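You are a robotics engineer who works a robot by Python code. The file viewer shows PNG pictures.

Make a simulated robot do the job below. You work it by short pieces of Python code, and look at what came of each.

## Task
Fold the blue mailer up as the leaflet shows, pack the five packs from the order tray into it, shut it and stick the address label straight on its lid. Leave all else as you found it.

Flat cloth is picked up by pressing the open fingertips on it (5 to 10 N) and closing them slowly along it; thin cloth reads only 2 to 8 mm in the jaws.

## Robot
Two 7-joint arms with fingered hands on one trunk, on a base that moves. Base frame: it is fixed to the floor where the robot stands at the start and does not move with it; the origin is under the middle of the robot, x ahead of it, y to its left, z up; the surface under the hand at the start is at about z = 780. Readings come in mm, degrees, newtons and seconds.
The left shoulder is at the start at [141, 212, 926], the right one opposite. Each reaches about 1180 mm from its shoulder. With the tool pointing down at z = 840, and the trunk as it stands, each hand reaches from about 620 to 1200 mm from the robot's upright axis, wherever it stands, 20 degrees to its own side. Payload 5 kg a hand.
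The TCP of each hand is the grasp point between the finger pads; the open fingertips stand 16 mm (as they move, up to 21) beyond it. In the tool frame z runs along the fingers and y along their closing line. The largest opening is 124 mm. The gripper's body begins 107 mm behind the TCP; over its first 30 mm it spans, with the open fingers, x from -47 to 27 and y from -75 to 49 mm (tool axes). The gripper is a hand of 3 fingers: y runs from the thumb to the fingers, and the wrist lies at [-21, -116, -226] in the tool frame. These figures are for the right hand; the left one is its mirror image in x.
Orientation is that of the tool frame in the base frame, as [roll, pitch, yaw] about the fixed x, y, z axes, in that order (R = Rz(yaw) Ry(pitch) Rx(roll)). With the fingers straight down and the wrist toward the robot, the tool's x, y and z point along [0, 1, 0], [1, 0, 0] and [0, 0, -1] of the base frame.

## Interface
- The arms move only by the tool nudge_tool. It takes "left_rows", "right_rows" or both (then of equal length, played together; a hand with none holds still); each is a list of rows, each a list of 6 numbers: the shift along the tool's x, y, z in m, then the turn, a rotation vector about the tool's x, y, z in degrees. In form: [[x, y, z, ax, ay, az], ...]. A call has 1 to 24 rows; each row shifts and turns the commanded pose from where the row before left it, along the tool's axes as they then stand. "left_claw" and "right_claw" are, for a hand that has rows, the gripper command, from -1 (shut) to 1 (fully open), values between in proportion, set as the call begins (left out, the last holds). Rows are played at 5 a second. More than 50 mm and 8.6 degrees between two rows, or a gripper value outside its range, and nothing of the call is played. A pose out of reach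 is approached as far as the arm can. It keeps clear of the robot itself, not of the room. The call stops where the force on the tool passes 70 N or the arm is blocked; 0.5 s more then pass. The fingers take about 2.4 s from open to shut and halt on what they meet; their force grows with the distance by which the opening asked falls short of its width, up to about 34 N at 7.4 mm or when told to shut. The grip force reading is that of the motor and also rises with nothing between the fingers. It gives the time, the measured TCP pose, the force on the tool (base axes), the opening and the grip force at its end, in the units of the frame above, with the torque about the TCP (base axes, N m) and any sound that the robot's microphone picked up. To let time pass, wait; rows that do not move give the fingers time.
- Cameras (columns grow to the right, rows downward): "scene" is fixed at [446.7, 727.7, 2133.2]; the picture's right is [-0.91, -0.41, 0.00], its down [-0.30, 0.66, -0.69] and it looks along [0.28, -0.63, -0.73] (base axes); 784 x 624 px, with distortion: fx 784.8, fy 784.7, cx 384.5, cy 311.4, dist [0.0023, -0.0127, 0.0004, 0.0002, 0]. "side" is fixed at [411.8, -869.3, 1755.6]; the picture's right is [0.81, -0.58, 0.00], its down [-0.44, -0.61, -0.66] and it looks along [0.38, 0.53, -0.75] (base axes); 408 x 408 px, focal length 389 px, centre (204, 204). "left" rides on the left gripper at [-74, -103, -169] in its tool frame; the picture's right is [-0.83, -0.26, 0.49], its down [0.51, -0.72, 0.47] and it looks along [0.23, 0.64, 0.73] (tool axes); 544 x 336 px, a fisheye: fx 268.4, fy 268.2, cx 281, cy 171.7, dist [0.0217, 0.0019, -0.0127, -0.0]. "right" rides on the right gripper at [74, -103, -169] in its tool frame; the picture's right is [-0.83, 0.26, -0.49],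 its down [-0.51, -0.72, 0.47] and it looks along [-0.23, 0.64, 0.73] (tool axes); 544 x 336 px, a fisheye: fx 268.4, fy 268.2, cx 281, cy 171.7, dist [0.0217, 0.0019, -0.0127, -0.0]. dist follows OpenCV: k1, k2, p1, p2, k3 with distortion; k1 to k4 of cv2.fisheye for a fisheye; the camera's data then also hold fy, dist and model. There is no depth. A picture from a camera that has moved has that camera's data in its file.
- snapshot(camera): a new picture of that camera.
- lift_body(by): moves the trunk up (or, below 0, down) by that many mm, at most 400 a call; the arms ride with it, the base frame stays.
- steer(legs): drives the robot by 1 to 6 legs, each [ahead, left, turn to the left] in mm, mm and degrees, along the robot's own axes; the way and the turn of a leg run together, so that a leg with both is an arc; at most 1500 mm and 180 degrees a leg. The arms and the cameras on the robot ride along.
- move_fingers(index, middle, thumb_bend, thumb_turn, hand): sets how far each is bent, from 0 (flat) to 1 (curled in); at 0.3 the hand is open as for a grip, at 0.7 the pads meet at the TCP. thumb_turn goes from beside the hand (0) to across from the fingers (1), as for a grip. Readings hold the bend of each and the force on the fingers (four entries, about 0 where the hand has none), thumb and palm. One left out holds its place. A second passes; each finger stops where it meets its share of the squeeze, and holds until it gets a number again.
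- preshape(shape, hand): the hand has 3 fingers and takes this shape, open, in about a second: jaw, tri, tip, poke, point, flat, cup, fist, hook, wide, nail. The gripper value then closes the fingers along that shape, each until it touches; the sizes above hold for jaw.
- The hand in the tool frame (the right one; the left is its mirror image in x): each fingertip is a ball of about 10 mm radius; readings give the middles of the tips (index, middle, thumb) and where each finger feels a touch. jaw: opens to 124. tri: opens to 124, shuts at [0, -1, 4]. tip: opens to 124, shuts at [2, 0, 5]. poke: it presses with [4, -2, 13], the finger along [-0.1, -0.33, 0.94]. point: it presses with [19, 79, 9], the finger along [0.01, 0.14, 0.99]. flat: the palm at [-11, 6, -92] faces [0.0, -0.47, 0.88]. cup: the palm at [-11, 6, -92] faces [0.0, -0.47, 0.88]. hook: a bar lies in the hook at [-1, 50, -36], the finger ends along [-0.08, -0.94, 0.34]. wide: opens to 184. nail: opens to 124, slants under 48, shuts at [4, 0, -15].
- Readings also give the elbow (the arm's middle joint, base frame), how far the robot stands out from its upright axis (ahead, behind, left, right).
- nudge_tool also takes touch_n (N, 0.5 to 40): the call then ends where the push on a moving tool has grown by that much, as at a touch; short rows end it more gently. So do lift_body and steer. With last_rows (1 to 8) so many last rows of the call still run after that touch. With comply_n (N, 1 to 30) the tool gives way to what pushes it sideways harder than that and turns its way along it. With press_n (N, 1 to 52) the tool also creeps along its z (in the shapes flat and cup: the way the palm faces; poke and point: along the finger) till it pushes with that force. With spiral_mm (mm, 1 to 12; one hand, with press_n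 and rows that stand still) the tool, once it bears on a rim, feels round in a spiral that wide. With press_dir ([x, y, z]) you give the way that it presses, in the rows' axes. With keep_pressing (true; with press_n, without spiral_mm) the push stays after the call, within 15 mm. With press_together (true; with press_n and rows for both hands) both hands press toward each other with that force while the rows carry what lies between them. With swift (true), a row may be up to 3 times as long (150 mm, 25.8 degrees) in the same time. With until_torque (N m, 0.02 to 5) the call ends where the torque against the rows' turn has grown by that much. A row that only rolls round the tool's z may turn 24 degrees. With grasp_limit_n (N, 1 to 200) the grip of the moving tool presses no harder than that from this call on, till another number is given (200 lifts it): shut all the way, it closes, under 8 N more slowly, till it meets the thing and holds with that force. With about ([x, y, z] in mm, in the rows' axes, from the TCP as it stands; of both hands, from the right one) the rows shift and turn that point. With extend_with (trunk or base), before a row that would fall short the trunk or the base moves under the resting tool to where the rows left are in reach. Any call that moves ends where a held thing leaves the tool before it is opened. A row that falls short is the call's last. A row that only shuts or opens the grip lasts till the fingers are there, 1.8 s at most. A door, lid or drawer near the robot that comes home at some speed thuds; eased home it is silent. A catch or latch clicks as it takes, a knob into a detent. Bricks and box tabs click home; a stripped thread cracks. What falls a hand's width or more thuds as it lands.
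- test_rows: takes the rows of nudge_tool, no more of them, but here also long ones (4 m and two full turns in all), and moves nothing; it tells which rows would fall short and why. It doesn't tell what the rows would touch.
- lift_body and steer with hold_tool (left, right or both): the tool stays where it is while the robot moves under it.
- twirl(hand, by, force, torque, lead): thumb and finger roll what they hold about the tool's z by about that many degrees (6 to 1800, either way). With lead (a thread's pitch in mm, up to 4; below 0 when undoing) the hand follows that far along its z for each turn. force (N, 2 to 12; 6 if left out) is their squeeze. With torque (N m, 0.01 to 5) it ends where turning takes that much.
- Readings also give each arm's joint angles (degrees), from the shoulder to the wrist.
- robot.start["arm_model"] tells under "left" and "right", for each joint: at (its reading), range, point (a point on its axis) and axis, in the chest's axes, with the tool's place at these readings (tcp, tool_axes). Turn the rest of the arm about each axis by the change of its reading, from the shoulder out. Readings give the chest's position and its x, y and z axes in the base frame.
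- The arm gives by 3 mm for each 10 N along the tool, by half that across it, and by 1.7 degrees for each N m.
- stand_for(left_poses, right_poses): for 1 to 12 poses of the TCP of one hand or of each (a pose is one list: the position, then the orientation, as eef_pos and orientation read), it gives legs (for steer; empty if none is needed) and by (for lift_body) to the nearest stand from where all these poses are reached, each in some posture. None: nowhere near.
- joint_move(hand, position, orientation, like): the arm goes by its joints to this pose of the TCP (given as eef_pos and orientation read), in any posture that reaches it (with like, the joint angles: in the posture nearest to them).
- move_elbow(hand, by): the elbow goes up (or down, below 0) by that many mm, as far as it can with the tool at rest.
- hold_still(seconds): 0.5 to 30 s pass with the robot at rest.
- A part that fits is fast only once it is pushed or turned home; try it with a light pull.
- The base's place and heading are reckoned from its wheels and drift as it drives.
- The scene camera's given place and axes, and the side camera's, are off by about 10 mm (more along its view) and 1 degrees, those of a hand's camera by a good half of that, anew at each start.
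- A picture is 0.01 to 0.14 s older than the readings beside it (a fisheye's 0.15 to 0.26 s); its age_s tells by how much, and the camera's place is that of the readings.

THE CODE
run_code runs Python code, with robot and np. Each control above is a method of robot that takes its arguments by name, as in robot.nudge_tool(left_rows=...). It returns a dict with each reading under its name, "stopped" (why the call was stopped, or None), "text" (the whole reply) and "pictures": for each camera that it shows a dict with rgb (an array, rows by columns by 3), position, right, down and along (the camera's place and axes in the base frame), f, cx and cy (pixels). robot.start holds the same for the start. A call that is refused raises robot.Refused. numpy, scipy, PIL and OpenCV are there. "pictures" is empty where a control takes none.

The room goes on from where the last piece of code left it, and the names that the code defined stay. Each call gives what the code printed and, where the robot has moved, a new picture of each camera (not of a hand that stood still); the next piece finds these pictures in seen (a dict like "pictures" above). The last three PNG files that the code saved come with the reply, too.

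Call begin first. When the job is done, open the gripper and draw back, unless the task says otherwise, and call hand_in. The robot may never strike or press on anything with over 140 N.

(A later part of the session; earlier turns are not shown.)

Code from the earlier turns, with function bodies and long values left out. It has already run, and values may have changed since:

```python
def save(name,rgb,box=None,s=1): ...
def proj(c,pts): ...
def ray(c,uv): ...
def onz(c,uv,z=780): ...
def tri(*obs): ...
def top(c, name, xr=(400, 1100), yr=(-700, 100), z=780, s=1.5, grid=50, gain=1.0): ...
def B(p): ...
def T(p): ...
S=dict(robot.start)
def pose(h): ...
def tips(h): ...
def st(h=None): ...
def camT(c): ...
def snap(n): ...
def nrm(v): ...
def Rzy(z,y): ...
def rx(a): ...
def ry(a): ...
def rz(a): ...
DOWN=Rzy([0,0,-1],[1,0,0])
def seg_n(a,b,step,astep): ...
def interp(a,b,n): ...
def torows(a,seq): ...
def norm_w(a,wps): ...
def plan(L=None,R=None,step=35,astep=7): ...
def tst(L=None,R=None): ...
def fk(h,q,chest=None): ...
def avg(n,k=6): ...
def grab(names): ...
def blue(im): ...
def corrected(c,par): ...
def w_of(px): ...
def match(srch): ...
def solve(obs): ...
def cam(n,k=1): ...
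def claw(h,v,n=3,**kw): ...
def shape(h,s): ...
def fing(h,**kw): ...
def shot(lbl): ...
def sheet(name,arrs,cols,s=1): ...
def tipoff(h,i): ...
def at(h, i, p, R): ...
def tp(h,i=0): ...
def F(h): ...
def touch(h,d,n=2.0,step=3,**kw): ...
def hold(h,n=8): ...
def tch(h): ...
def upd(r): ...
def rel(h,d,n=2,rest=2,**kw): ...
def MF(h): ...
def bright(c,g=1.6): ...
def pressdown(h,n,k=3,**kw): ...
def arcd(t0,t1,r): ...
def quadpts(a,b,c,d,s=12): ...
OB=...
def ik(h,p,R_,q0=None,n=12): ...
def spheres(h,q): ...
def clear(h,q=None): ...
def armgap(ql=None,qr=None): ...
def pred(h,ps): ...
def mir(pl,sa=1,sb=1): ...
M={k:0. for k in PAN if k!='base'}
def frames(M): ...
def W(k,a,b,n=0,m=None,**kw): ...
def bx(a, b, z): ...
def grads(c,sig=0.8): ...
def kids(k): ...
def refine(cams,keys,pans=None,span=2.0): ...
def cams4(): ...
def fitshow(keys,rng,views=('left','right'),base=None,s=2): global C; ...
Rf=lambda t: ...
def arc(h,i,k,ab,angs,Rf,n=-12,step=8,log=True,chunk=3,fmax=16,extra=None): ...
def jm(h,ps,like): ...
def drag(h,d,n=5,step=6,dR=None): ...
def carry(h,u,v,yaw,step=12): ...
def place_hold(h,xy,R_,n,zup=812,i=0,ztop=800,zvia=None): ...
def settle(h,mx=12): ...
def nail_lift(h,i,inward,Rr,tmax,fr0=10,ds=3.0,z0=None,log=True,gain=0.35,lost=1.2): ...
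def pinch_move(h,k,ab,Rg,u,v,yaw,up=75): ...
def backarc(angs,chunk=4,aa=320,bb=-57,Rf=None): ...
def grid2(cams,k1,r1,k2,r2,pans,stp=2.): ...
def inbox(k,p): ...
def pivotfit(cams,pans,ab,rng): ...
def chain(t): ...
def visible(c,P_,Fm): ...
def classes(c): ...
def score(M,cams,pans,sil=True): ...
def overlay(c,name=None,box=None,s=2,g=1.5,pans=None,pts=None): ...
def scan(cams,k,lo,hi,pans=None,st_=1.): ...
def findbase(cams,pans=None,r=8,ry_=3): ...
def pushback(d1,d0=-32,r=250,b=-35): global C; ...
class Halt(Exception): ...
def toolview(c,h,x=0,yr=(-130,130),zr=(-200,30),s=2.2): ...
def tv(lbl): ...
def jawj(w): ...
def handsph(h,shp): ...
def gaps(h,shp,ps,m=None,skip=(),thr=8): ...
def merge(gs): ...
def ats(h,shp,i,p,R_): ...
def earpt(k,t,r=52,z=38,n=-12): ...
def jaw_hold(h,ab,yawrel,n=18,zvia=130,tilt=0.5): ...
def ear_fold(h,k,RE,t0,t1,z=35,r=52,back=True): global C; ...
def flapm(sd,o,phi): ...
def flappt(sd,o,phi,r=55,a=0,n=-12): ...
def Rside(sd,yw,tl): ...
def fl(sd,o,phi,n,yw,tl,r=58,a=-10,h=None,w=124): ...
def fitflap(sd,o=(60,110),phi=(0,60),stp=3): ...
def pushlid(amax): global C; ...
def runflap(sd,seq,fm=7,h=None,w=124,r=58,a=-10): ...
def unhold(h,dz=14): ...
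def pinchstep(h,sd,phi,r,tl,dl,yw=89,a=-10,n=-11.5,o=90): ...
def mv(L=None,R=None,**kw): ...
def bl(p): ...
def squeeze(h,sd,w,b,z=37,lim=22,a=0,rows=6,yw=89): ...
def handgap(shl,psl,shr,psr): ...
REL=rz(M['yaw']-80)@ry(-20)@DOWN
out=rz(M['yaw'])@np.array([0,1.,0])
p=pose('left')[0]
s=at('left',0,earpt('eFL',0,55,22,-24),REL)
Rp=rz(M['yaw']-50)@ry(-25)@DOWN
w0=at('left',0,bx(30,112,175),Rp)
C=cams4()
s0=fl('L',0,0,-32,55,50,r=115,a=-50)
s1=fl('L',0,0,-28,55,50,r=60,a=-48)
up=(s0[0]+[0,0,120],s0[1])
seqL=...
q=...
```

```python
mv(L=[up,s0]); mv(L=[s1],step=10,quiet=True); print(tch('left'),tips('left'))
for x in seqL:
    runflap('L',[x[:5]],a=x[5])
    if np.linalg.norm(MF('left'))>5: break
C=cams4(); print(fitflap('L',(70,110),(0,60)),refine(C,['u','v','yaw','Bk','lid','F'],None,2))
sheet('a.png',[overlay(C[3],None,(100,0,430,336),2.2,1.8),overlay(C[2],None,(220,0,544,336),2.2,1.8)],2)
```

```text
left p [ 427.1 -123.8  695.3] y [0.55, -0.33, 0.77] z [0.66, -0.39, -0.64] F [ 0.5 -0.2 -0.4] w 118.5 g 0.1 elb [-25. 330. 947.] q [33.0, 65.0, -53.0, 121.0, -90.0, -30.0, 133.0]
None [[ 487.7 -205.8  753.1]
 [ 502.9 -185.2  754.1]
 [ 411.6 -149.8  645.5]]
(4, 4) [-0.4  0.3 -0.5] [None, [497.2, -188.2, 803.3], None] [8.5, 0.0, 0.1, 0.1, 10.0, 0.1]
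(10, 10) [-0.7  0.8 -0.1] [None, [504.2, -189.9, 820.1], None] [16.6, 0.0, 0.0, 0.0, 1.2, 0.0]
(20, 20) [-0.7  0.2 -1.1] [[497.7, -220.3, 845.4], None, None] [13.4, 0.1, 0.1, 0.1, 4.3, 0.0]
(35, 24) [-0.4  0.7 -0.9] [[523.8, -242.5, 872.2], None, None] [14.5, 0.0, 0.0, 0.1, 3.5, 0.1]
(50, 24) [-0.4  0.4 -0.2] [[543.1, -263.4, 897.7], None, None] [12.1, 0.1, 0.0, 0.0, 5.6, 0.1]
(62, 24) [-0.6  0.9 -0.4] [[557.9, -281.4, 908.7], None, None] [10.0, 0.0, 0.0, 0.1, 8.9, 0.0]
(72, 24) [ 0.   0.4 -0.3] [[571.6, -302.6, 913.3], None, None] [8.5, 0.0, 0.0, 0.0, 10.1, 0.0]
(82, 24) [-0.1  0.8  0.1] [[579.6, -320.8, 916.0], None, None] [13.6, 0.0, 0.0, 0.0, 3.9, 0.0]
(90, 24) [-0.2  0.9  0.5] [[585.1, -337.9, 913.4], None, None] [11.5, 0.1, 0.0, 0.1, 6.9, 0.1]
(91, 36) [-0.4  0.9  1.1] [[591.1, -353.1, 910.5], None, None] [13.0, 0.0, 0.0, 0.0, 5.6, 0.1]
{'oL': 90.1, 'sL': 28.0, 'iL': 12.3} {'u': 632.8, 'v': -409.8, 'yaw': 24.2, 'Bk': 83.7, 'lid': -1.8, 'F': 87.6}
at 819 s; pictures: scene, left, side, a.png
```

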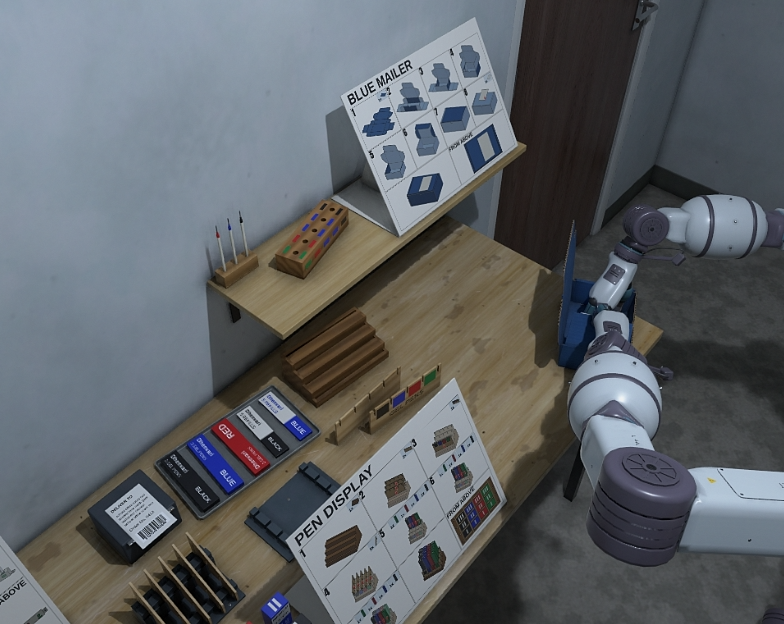

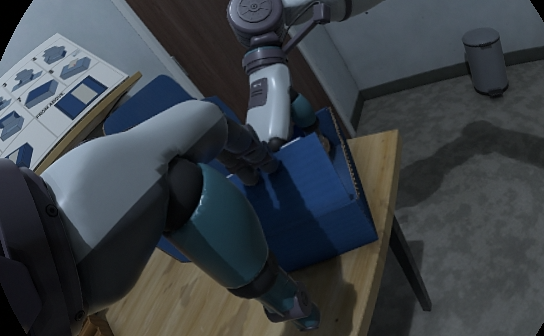

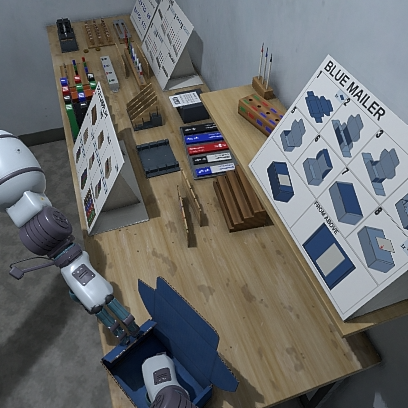

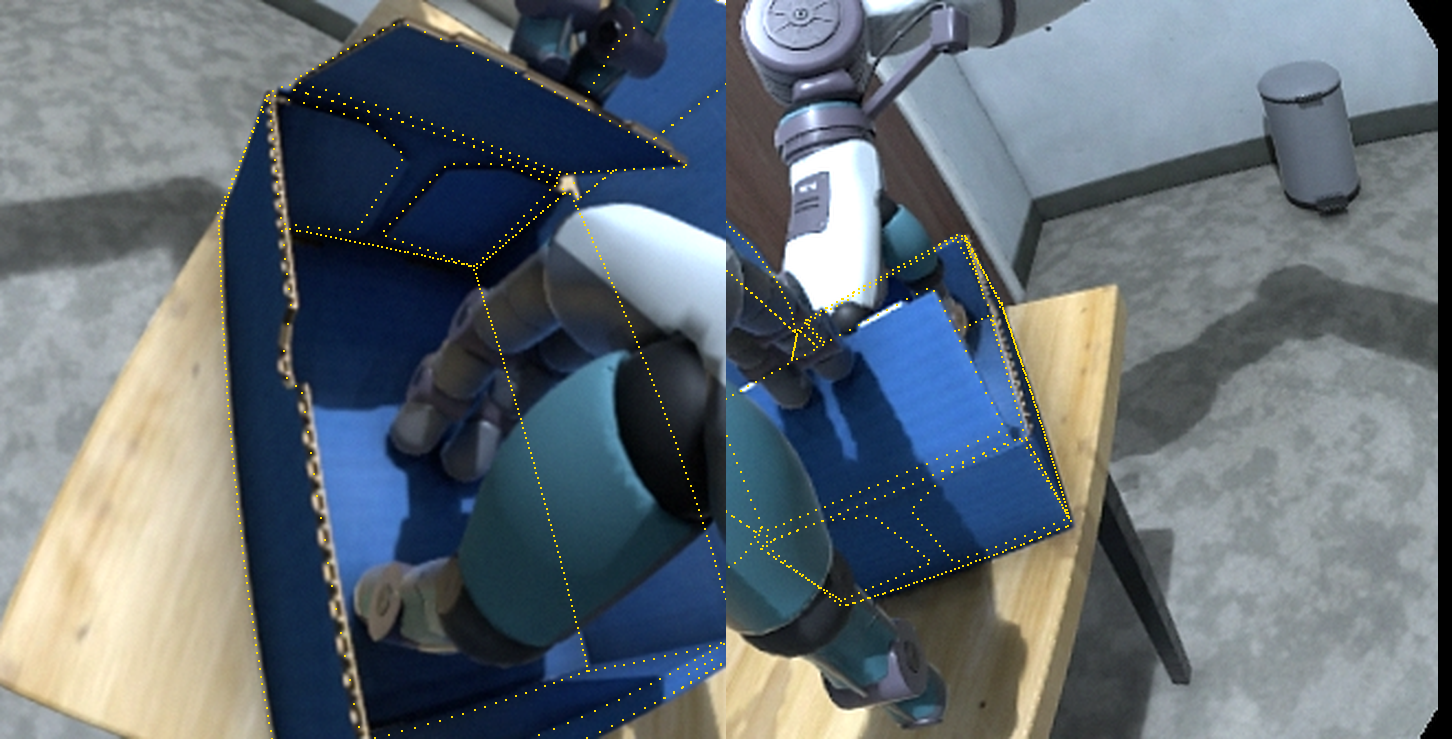

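```python
mv(L=[fl('L',85,22,-14,80,20),fl('L',72,12,-16,76,25),fl('L',60,5,-22,74,27)],step=10,astep=3,quiet=True)
unhold('right',16); claw('right',20/62-1,5)
jaw_hold('right',(-5,-52),40,zvia=33)
C=cams4(); print(fitflap('L',(45,90),(-10,30)),refine(C,['u','v','yaw','Bk','lid','F'],None,2))
print(handgap(124,fl('L',91,90,-12,88,12,r=52),20,pose('right')),gaps('right',20,pose('right'),{**M,**flapm('L',90,95)},thr=25))
x=runflap('L',[(75,15,-12,78,23),(90,24,-12,80,20),(91,48,-12,84,15),(91,62,-12,86,13),(91,76,-12,88,12),(91,90,-12,88,12),(90,102,-12,88,12)],r=52)
C=cams4(); print(fitflap('L',(76,105),(80,130)),refine(C,['u','v','yaw','Bk','lid','F'],None,2)); st('left')
```

```text
{}
right q [91.0, 48.0, -66.0, 94.0, 85.0, -58.0, -26.0] err 0.0 {'table': (81, 'hand')}
  >> ["stopped in row 5 (right hand): the force on the tool changed by as much as was asked; the commanded pose now lies on the row's line, as far along as the tool got"]
[[647.1, -436.0, 782.3], None, [635.6, -480.6, 782.6]] [8.2, 0.1, 0.0, 0.0, 9.3, 0.0] {'table': (84, 'hand')}
{'oL': 68.1, 'sL': 0.8, 'iL': 2.5} {'u': 632.2, 'v': -410.3, 'yaw': 24.2, 'Bk': 83.7, 'lid': -1.8, 'F': 88.4}
(49, 'm2', 'i1') {('i2', 'base'): 14, ('i3', 'base'): 1, ('m2', 'base'): 14, ('m3', 'base'): 1, ('t1', 'base'): 23, ('t2', 'base'): 2, ('t0', 'F'): 16, ('t1', 'F'): 18, ('m1', 'Bk'): 21, ('m2', 'Bk'): 21, ('m1', 'lid'): 24, ('t0', 'eFR'): 16, ('t1', 'eFR'): 18, ('t2', 'eFR'): 22, ('t0', 'oR'): 18, ('t1', 'oR'): 20, ('t2', 'oR'): 24, ('t0', 'sR'): 12, ('t1', 'sR'): 14, ('t0', 'iR'): 12, ('t1', 'iR'): 14, ('t2', 'iR'): 18, ('i2', 'table'): 17, ('i3', 'table'): 4, ('m2', 'table'): 17, ('m3', 'table'): 4, ('t2', 'table'): 5}
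(75, 15) [-0.3  0.7 -0. ] [[566.3, -299.5, 907.4], None, None] [8.1, 0.1, 0.0, 0.1, 10.0, 0.0]
(90, 24) [-0.1  0.6  0.6] [[583.3, -335.0, 903.1], None, None] [4.3, 0.0, 0.0, 0.1, 15.8, 0.1]
(91, 48) [-0.4  1.2  1.3] [None, [615.8, -343.4, 893.5], None] [6.4, 2.2, 0.0, 0.0, 9.6, 0.0]
(91, 62) [-0.1  1.3  1.5] [None, [615.3, -352.7, 883.6], None] [11.5, 0.0, 0.1, 0.1, 7.1, 0.0]
(91, 76) [0.1 0.5 1.5] [None, [619.5, -362.9, 869.7], None] [9.3, 0.1, 0.0, 0.0, 8.6, 0.0]
(91, 90) [-0.4  0.5  1.6] [None, [625.5, -363.3, 856.7], None] [6.4, 0.0, 0.0, 0.0, 12.5, 0.1]
(90, 102) [0.3 0.4 1.6] [None, [626.8, -363.0, 848.6], None] [8.2, 0.0, 0.0, 0.0, 9.9, 0.1]
{'oL': 91.3, 'sL': 64.8, 'iL': 65.2} {'u': 632.2, 'v': -409.4, 'yaw': 24.4, 'Bk': 83.5, 'lid': -1.5, 'F': 88.2}
left p [ 579.8 -302.3  847.7] y [0.43, -0.88, 0.21] z [0.09, -0.19, -0.98] F [1.3 0.7 1.4] w 116.4 g 0.2 elb [ 351.  141. 1324.] q [144.0, 31.0, -140.0, 109.0, 73.0, -0.0, 28.0]
at 843 s; pictures: scene, right, left, side
```

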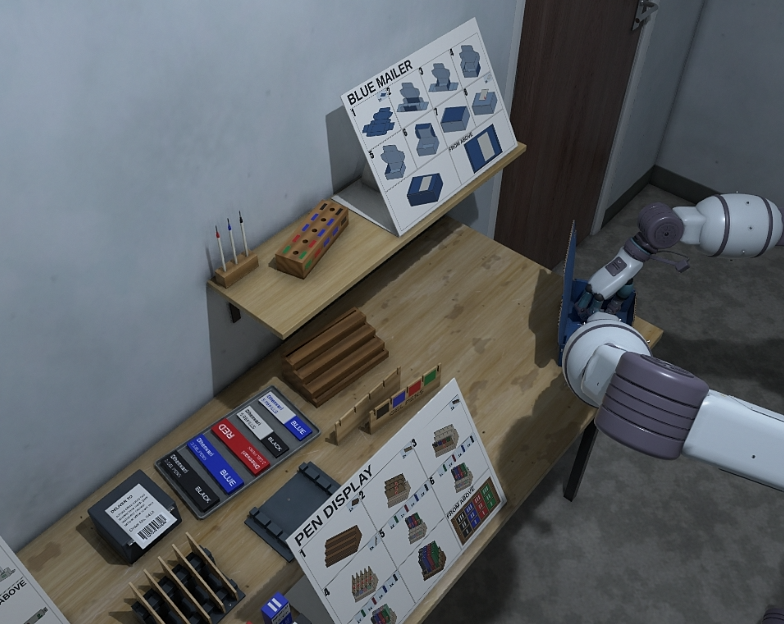

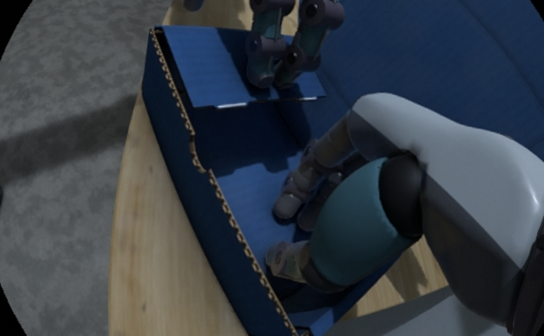

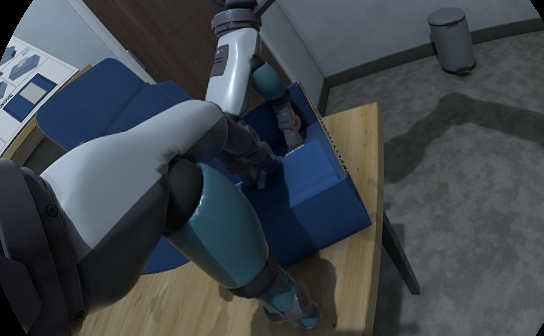

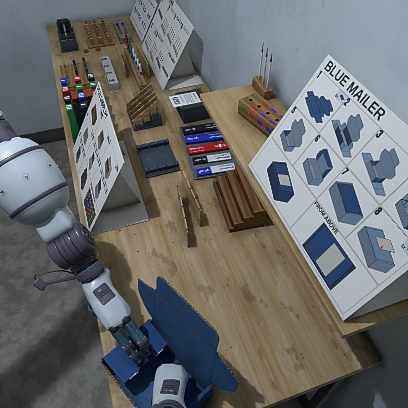

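```python
r=upd(robot.move_elbow(hand='left',by=-200)); st('left'); print(clear('left'))
M.update(flapm('L',90,102))
for dl in(58,46,34,22,12,5): pinchstep('left','L',104,50,12,dl)
for phi,r,tl,dl in((112,49,11,3),(120,48,9,1),(128,47,7,1),(136,47,5,1),(144,48,3,2),(150,50,2,2)): pinchstep('left','L',phi,r,tl,dl)
print(bl(pose('left')[0]),[bl(t) for t in tips('left')])
```

```text
left p [ 579.8 -302.5  847.5] y [0.43, -0.88, 0.21] z [0.09, -0.19, -0.98] F [-0.2 -0.1  0.1] w 116.0 g 0.1 elb [ 316.  225. 1138.] q [116.0, 44.0, -100.0, 109.0, 80.0, -30.0, 2.0]
{}
104 w 108/106 [ 0.  -0.7  1.2] [0.0, 1.2, 0.0, 0.0, 0.0, 0.0] [None, [14.0, 48.0, 66.0], None]
104 w 96/95 [-0.2 -0.5  1.5] [0.0, 0.8, 0.1, 0.1, 0.0, 0.1] [None, [13.0, 48.0, 65.0], None]
104 w 84/82 [-0.  -0.2  1.1] [0.0, 1.0, 0.0, 0.0, 0.0, 0.0] [None, [12.0, 50.0, 65.0], None]
104 w 72/70 [-0.1 -0.1  0.6] [0.0, 1.0, 0.0, 0.0, 0.0, 0.0] [None, [13.0, 52.0, 65.0], None]
104 w 61/62 [-0.3  0.4  0.8] [0.0, 0.7, 0.0, 0.0, 0.0, 0.0] [None, [16.0, 51.0, 64.0], None]
104 w 54/54 [-0.5  1.2  0.7] [0.0, 1.0, 0.1, 0.0, 0.1, 0.0] [None, [12.0, 51.0, 66.0], None]
112 w 51/49 [-0.3 -0.2  1.2] [0.0, 1.0, 0.0, 0.0, 0.0, 0.0] [None, [20.0, 55.0, 58.0], None]
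120 w 46/46 [ 0.2 -0.4  1.6] [0.1, 1.8, 0.1, 0.0, 0.0, 0.0] [None, [19.0, 56.0, 51.0], None]
128 w 42/40 [-0.7  0.2  1.9] [0.1, 1.5, 0.1, 0.0, 1.3, 0.0] [None, [20.0, 62.0, 45.0], [-3.0, 109.0, 50.0]]
136 w 39/41 [ 0.8 -0.7  1.3] [0.1, 2.0, 0.0, 0.0, 0.0, 0.0] [None, [20.0, 64.0, 39.0], None]
144 w 37/34 [ 0.4 -0.5  2.2] [1.0, 1.4, 0.1, 0.0, 2.2, 0.1] [[-10.0, 72.0, 38.0], [17.0, 70.0, 34.0], [-4.0, 108.0, 42.0]]
150 w 34/36 [ 0.9 -1.1  2.2] [1.1, 1.0, 0.0, 0.1, 0.0, 0.0] [[-10.0, 74.0, 35.0], [13.0, 74.0, 34.0], None]
[-2.9 94.7 43. ] [array([-10.7,  67.5,  39. ]), array([13.9, 67.2, 39. ]), array([ -4.4, 121.1,  39.3])]
at 864 s; pictures: scene, left, side
```

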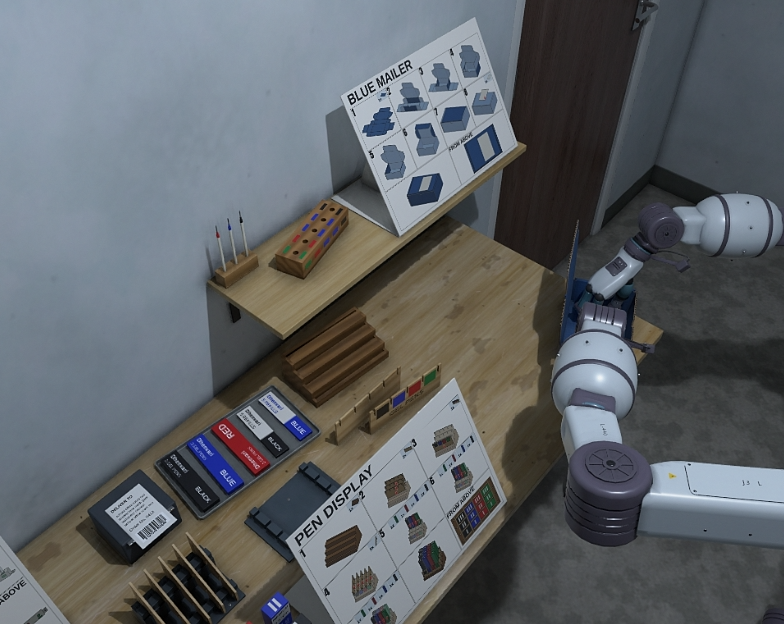

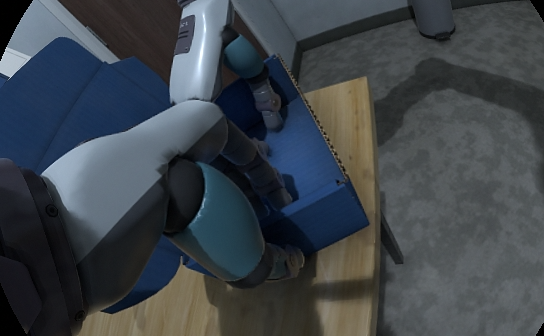

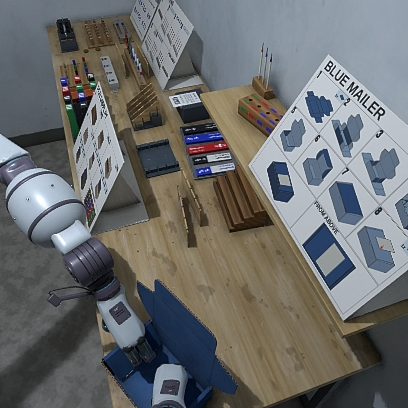

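```python
import inspect
st()
print(M)
```

```text
left p [ 590.5 -324.3  823. ] y [0.43, -0.9, 0.04] z [0.01, -0.03, -1.0] F [ 0.5 -1.3  1.7] w 35.5 g 0.1 elb [ 356.  174. 1146.] q [117.0, 37.0, -102.0, 103.0, 82.0, -38.0, 2.0]
right p [ 649.7 -459.4  799.4] y [0.44, 0.9, 0.0] z [0.0, 0.0, -1.0] F [-1.2 -0.9 18.6] w 21.3 g 0.0 elb [ 270. -847. 1026.] q [90.0, 48.0, -66.0, 94.0, 86.0, -58.0, -26.0]
{'F': 88.19934572010516, 'Bk': 83.50054683654882, 'lid': -1.5371167008863185, 'tuck': 3.1939833731254925, 'eFL': 87.69987820277244, 'eBL': 89.6302076589048, 'wL': 0, 'oL': 90, 'sL': 51.0, 'iL': 51.0, 'eFR': 90, 'eBR': 90, 'wR': -1.134403618102937, 'oR': 90, 'sR': 90, 'iR': 90, 'u': 632.1941000383927, 'v': -409.4314392826582, 'yaw': 24.381493067561905, 'z': 781.5}
at 864 s; pictures: none, as the robot has not moved
```

```python
squeeze('left','L',36,94,26,a=-3,rows=3)
squeeze('left','L',20,99,25,a=-3,lim=25)
squeeze('left','L',8,102,25,a=-3,lim=25)
st()
```

```text
w 36/37.3 [ 0.3 -1.   1.7] [1.0, 0.8, 0.1, 0.1, 0.2, 0.1] [array([-9.2, 66.2, 19.3]), array([15.4, 66.1, 19.4]), array([ -3.3, 119.8,  21.6])]
w 20/21.7 [-1.9  3.9  0.3] [4.6, 1.6, 0.0, 0.0, 14.3, 0.0] [array([-9.4, 83.2, 21. ]), array([13.6, 82.1, 21.1]), array([ -4.4, 116.4,  22.6])]
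w 8/17.8 [-3.   6.6  0.2] [7.4, 2.2, 0.0, 0.0, 17.1, 0.1] [array([-11.2,  86.8,  21.3]), array([12.4, 86.8, 21.1]), array([ -2.8, 114.3,  22.6])]
left p [ 587.8 -317.5  804.3] y [0.43, -0.9, -0.0] z [-0.0, 0.0, -1.0] F [-3.   7.2 -0.2] w 17.8 g 24.9 elb [ 354.  171. 1142.] q [116.0, 36.0, -102.0, 102.0, 82.0, -39.0, 2.0]
right p [ 651.8 -460.2  801. ] y [0.44, 0.9, 0.0] z [0.0, -0.0, -1.0] F [ 2.1 -3.5 19.2] w 17.6 g 0.1 elb [ 269. -844. 1023.] q [91.0, 48.0, -66.0, 94.0, 86.0, -58.0, -26.0]
at 870 s; pictures: scene, right, left, side
```

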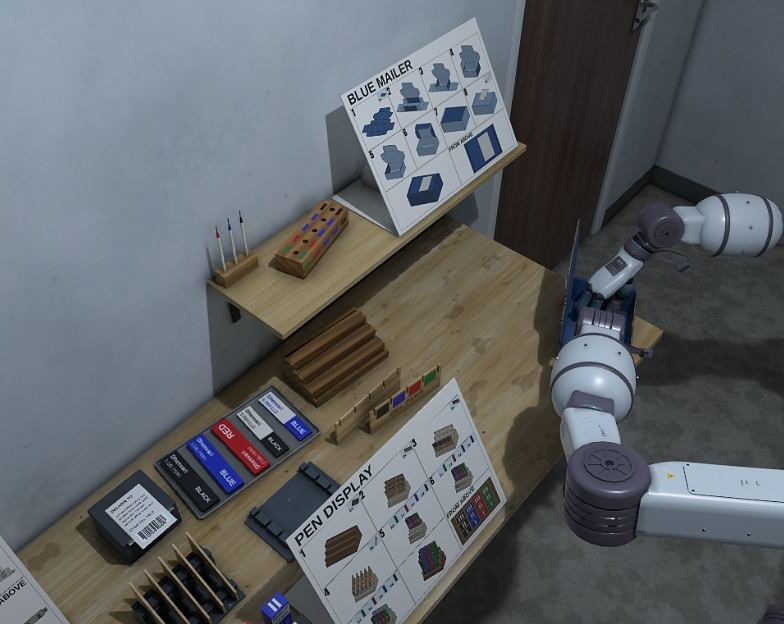

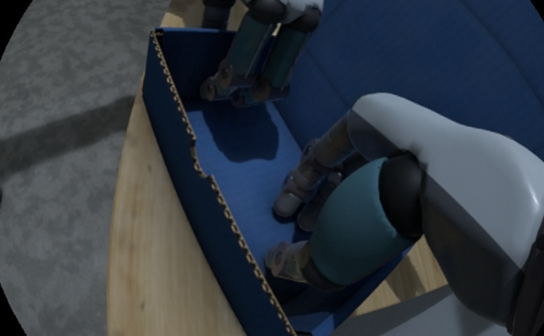

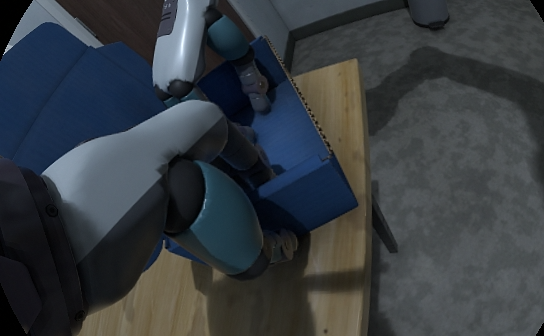

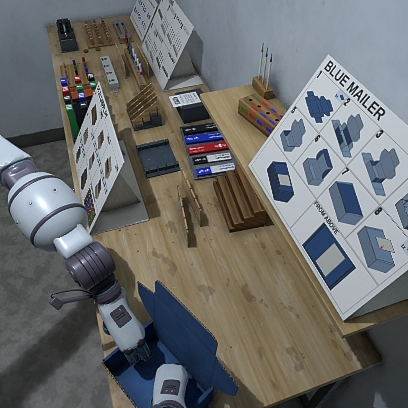

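```python
for b in (104,106,108):
    squeeze('left','L',0,b,25,a=-3,lim=25)
    if S['left_width']<12.5: break
st()
```

```text
w 0/13.7 [-1.2  3.1  0.1] [9.1, 6.2, 0.0, 0.0, 18.8, 0.1] [array([-10.8,  88.8,  18.9]), array([12.1, 88.2, 18.5]), array([ -3.1, 111.3,  20.9])]
w 0/12.8 [ 1.  -4.  -3.2] [11.5, 8.6, 0.0, 0.1, 15.9, 0.0] [array([-12.8,  88.6,  21. ]), array([11.4, 88. , 21.8]), array([ -5.3, 112.3,  23.2])]
w 0/11.6 [ 3.  -7.3 -3.1] [12.1, 10.0, 0.1, 0.0, 14.2, 0.0] [array([-11. ,  91.5,  20.8]), array([13.2, 90.8, 21.7]), array([ -3. , 114.3,  23.2])]
left p [ 585.2 -313.7  805.4] y [0.43, -0.9, -0.0] z [0.0, 0.0, -1.0] F [ 2.1 -7.5 -3.9] w 11.6 g 25.4 elb [ 352.  177. 1143.] q [116.0, 37.0, -102.0, 103.0, 81.0, -39.0, 2.0]
right p [ 650.9 -459.8  800.1] y [0.44, 0.9, -0.0] z [-0.0, -0.0, -1.0] F [-0.7  3.9 19.7] w 17.9 g 0.0 elb [ 270. -845. 1024.] q [91.0, 48.0, -66.0, 94.0, 86.0, -58.0, -26.0]
at 876 s; pictures: scene, left, side
```

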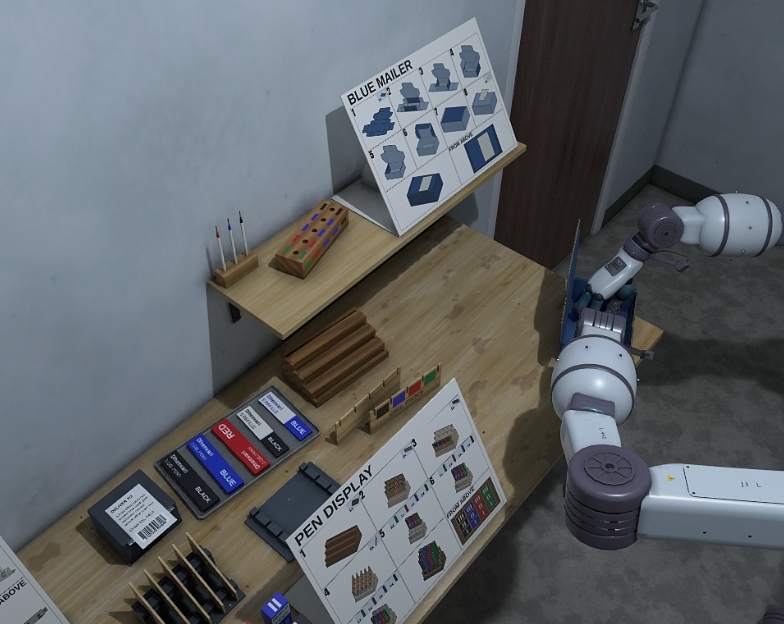

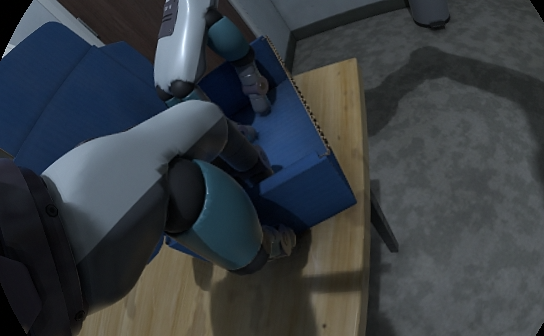

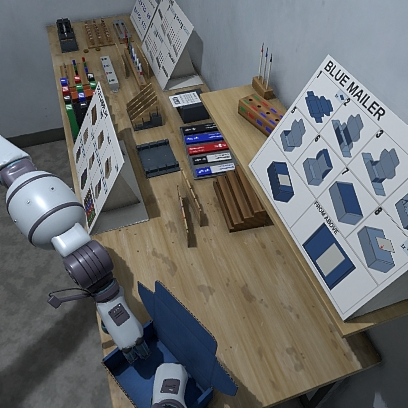

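```python
squeeze('left','L',30,104,25,a=-3,lim=200)
squeeze('left','L',60,100,27,a=-3,lim=200)
st()
```

```text
>> ['heard: click, click, click, click']
w 30/31.3 [ 0.1 -0.4  0. ] [0.0, 0.0, 0.0, 0.0, 0.0, 0.0] [array([-11.4,  83.1,  21.5]), array([13.5, 85.1, 20.3]), array([ -2.9, 133.6,  23.6])]
w 60/57.6 [0.  0.1 0.1] [0.1, 0.1, 0.1, 0.0, 0.0, 0.1] [array([-11.1,  58.9,  22.8]), array([13.5, 59.3, 22.3]), array([ -4. , 138.3,  24.9])]
left p [ 588.5 -320.8  807.6] y [0.43, -0.9, 0.01] z [0.0, -0.01, -1.0] F [ 0.3  0.1 -0.8] w 57.6 g 0.0 elb [ 358.  174. 1141.] q [116.0, 36.0, -102.0, 102.0, 81.0, -39.0, 3.0]
right p [ 649.4 -459.2  799.4] y [0.44, 0.9, -0.0] z [0.0, -0.0, -1.0] F [-0.1 -0.4 18.4] w 19.8 g 0.0 elb [ 270. -846. 1023.] q [91.0, 48.0, -66.0, 94.0, 86.0, -58.0, -26.0]
at 881 s; pictures: scene, left, side
```

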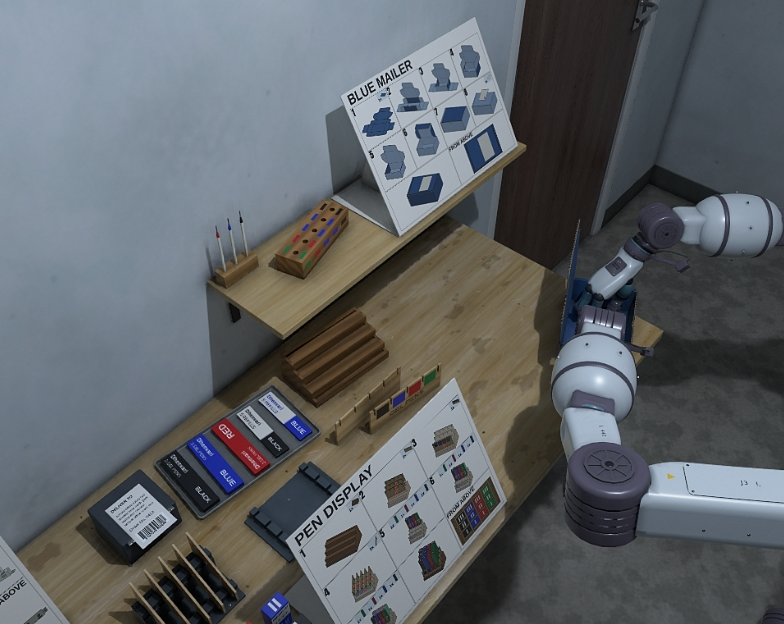

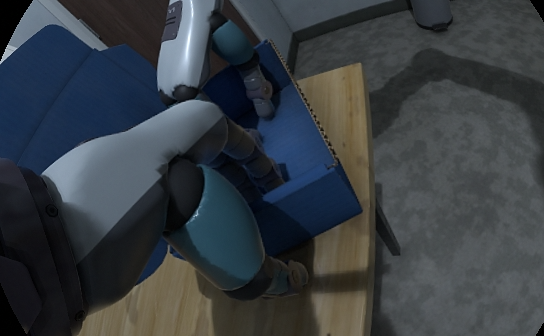

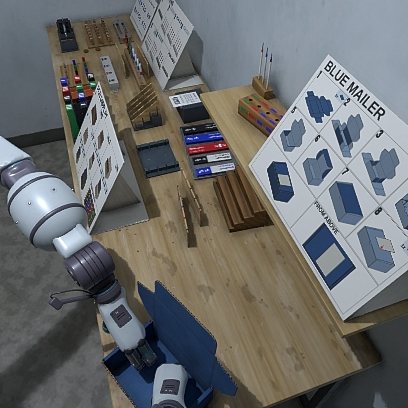

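```python
M.update(oL=90,sL=90,iL=90)
p,R=pose('left')
mv(L=[p+[0,0,100]],quiet=True)
print(F('left'))
unhold('right')
p,R=pose('right')
mv(R=[p+[0,0,90]],quiet=True)
st()
C=cams4()
print(refine(C,['u','v','yaw']), refine(C,['Bk','lid','tuck','wL','wR']))
sheet([overlay(C[2],s=1.5),overlay(C[3],s=1.5)],'a.png') if False else None
overlay(C[2],'a.png');overlay(C[3],'b.png')
```

```text
[-0.8  0.9 -0.3]
left p [ 589.1 -322.3  907.8] y [0.43, -0.9, 0.01] z [0.0, -0.01, -1.0] F [ 0.2 -0.1 -1.1] w 57.7 g 0.1 elb [ 351.  183. 1190.] q [124.0, 38.0, -98.0, 105.0, 88.0, -46.0, 3.0]
right p [ 650.  -461.4  892.5] y [0.44, 0.9, -0.01] z [-0.0, -0.01, -1.0] F [-0.2  1.1 -0.2] w 20.3 g 0.2 elb [ 281. -848. 1056.] q [97.0, 50.0, -63.0, 98.0, 88.0, -65.0, -22.0]
{'u': 633.1, 'v': -413.8, 'yaw': 24.1} {'Bk': 86.4, 'lid': -2.0, 'tuck': 2.8, 'wL': 1.3, 'wR': -1.6}
at 884 s; pictures: scene, right, left, side, a.png, b.png
```

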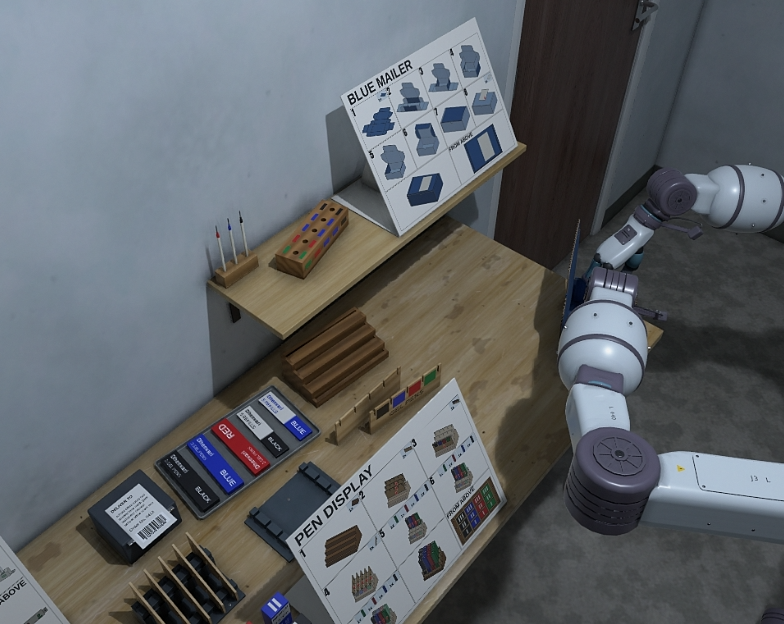

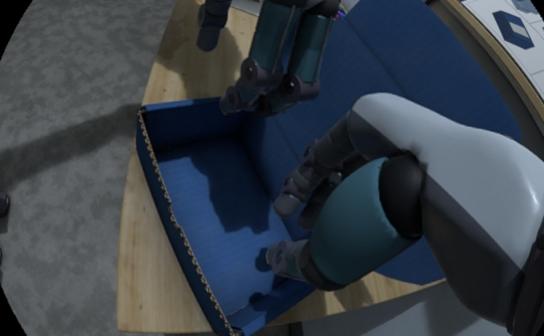

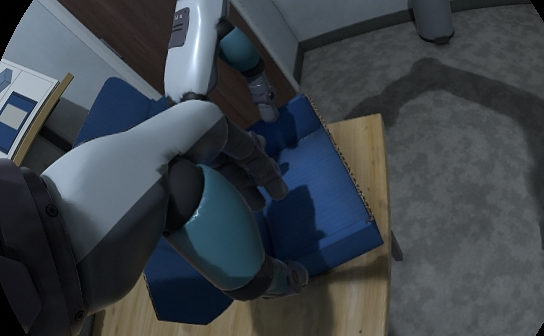

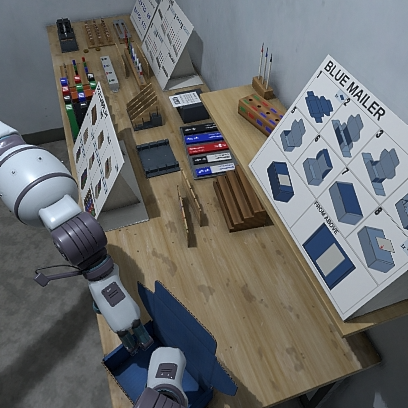

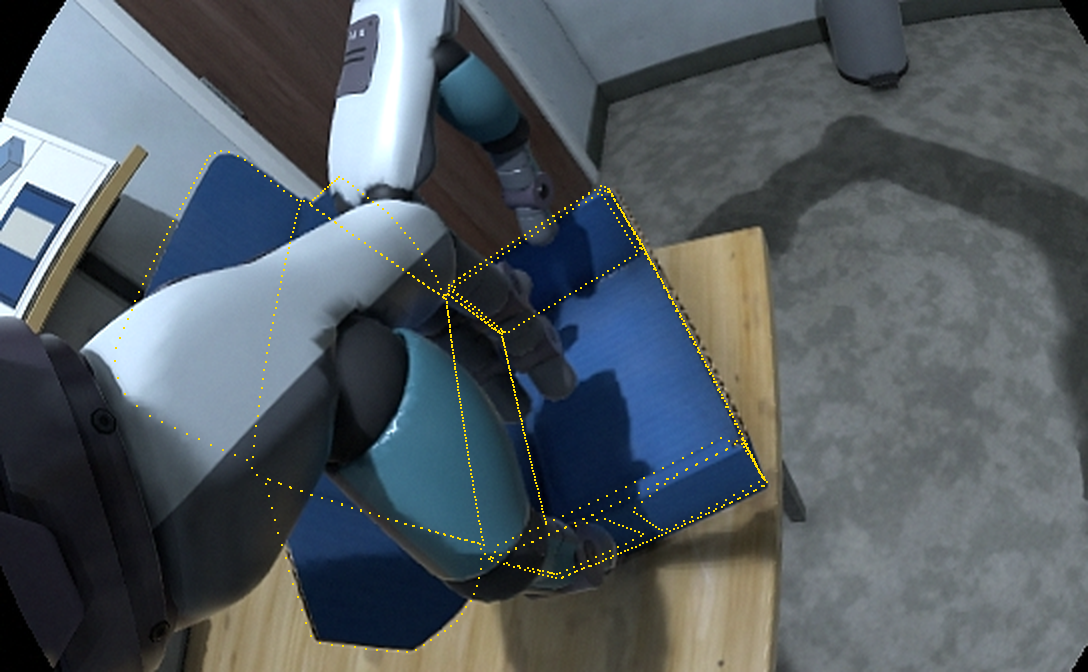

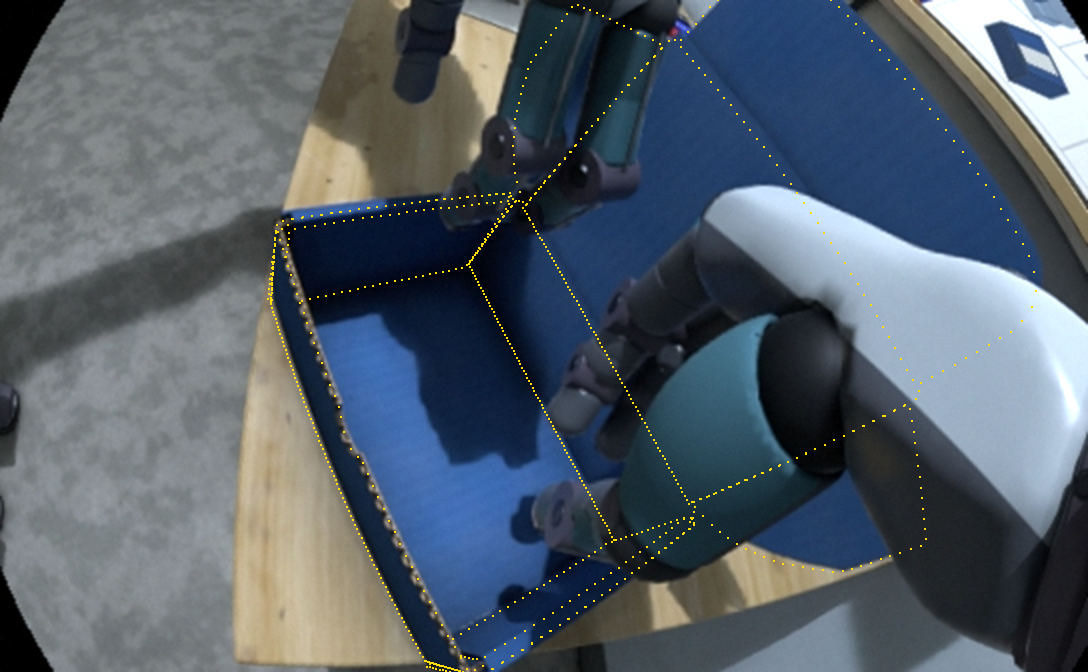

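```python
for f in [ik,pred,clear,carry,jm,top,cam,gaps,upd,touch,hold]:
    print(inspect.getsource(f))
print(OB)
print({k:v for k,v in S.items() if k not in('text','pictures')})
```

```text
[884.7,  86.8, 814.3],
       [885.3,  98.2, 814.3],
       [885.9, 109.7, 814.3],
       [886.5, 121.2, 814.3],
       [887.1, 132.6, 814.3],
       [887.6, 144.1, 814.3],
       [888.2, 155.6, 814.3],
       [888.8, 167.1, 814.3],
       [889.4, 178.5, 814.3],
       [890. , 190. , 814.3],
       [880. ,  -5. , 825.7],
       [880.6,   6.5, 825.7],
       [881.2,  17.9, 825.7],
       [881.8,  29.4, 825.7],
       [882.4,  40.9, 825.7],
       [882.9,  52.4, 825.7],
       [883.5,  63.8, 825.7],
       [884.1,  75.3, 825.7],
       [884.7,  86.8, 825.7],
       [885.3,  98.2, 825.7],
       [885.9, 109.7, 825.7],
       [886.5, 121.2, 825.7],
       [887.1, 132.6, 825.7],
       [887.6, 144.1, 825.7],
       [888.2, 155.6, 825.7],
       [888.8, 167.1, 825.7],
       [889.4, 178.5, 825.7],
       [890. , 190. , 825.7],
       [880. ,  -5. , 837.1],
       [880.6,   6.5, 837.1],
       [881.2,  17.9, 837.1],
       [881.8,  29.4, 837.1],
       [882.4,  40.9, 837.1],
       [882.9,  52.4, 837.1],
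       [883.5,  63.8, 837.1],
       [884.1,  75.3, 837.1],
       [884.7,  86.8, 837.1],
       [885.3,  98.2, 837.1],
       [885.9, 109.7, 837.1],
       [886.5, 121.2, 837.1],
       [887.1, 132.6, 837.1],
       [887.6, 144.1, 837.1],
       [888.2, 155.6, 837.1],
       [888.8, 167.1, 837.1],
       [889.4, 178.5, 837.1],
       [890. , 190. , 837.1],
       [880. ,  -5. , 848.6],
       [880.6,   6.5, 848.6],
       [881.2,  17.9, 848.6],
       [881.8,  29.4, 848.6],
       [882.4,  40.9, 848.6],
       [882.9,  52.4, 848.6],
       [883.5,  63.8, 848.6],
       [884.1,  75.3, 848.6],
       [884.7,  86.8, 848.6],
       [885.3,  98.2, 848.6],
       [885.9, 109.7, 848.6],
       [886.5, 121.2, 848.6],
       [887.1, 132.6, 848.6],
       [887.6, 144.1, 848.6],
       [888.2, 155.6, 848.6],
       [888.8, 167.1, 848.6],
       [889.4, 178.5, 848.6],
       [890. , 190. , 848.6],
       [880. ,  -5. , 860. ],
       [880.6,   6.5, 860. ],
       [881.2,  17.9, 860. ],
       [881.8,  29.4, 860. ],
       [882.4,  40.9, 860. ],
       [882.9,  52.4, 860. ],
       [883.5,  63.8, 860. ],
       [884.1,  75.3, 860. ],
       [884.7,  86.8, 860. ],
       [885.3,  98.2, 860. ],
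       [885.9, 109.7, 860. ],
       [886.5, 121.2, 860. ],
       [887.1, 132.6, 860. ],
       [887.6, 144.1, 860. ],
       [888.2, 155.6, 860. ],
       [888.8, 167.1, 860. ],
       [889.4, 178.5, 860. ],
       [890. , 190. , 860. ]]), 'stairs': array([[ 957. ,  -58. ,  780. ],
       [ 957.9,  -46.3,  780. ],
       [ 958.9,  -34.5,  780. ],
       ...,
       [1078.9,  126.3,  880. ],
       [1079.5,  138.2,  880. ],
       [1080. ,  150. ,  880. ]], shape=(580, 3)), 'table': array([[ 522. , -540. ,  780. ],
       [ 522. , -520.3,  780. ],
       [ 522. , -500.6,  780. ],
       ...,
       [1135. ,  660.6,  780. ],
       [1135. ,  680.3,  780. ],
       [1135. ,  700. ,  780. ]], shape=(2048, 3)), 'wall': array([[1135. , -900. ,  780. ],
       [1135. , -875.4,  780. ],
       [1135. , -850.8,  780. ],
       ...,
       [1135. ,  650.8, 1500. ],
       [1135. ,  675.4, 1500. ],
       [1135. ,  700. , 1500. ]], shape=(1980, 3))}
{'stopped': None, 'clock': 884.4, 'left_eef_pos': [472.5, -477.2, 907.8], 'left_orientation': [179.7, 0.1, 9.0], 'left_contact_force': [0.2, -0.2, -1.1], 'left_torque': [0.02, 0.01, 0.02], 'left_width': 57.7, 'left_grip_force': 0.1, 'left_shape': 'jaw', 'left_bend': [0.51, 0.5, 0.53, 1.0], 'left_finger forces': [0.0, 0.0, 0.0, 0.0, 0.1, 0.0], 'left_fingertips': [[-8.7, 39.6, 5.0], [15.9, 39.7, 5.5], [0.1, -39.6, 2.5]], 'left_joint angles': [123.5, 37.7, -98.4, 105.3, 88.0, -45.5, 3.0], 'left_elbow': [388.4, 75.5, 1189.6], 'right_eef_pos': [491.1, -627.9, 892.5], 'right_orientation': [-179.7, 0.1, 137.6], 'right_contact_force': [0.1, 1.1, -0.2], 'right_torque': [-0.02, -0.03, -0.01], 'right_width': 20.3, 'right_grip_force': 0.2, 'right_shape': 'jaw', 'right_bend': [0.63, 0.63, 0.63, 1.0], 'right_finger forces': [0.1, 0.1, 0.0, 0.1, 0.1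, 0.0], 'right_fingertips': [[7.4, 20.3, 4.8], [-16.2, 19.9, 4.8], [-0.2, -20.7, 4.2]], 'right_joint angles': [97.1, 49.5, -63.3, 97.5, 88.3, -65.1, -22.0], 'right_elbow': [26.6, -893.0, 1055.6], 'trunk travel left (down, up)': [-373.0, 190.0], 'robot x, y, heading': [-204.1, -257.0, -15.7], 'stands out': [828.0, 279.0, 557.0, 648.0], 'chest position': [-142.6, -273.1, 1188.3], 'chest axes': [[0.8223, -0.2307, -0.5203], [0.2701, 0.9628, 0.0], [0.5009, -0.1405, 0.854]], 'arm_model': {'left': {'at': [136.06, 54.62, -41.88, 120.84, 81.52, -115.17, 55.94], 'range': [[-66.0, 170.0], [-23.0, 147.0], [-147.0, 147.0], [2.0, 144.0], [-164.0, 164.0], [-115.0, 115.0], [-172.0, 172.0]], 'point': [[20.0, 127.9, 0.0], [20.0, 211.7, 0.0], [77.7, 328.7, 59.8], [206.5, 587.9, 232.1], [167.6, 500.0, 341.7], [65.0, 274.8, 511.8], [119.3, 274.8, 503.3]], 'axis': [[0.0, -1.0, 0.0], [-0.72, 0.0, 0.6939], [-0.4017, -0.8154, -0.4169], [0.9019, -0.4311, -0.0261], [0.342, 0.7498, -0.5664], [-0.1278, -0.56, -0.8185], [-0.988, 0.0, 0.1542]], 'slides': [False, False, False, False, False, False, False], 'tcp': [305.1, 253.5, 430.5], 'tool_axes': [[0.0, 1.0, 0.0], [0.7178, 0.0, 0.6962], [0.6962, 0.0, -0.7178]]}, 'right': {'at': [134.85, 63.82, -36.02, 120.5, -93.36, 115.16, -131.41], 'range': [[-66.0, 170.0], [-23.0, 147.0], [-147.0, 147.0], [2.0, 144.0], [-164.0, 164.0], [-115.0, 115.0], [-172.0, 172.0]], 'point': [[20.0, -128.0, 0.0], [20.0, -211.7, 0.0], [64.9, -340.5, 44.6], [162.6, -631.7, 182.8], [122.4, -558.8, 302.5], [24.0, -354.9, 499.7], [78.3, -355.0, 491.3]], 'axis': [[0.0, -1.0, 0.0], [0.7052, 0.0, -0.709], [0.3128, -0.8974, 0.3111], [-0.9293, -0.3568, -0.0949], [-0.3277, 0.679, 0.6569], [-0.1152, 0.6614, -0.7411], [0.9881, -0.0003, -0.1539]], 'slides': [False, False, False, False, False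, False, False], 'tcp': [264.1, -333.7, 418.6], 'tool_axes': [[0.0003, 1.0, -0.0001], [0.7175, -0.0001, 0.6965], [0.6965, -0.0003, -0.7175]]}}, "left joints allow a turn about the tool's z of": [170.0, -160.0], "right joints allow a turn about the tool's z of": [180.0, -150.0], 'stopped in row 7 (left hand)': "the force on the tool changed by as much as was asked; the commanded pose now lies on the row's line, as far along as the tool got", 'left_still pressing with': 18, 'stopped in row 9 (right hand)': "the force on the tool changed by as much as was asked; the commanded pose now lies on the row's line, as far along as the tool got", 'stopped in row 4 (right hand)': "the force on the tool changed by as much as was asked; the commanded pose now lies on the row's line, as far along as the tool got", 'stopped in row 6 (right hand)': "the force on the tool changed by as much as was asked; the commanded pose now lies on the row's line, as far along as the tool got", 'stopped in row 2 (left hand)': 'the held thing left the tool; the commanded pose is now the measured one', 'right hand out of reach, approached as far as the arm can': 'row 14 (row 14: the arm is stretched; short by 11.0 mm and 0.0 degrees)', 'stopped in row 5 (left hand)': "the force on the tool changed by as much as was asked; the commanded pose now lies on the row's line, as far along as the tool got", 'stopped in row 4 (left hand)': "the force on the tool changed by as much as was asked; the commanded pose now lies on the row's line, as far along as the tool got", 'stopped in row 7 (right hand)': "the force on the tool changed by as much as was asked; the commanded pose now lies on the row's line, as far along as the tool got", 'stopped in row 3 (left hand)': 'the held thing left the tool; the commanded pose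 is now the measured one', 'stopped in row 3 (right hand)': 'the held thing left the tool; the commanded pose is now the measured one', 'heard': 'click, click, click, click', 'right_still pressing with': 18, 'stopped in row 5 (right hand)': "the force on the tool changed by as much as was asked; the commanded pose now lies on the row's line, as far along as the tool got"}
at 884 s; pictures: none, as the robot has not moved
```

```python
print({k:(v.shape,v.min(0).round(),v.max(0).round()) for k,v in OB.items()})
```

```text
{'penleaf': ((2373, 3), array([539.,  83., 780.]), array([ 735.,  505., 1042.])), 'shelf': ((2312, 3), array([ 955., -545., 1070.]), array([1135.,  250., 1095.])), 'mleaf': ((999, 3), array([ 975., -515., 1095.]), array([1122.,  -88., 1360.])), 'plates': ((277, 3), array([818., -66., 780.]), array([890., 190., 860.])), 'stairs': ((580, 3), array([957., -75., 780.]), array([1110.,  165.,  880.])), 'table': ((2048, 3), array([ 522., -540.,  780.]), array([1135.,  700.,  780.])), 'wall': ((1980, 3), array([1135., -900.,  780.]), array([1135.,  700., 1500.]))}
at 884 s; pictures: none, as the robot has not moved
```

```python
pL=(np.array([560,-90,1080.]),rz(-50)@DOWN); pred('left',pL)
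Rg=rz(M['yaw']+0)@DOWN
g=W('F',-115,0); print(g,bl(g))
pred('right',(g,Rg)); print(gaps('right',44,(g,Rg)))
top(C[0],'a.png',xr=(450,1200),yr=(-600,800),z=795,s=1.0,gain=1.3);
```

```text
left q [137.0, 63.0, -93.0, 113.0, 101.0, -60.0, -1.0] err 0.0 {}
[ 568.3 -442.8  827. ] [-70.9  -0.   47. ]
right q [88.0, 55.0, -66.0, 120.0, 48.0, -66.0, 41.0] err 0.0 {}
{}
at 884 s; pictures: a.png
```

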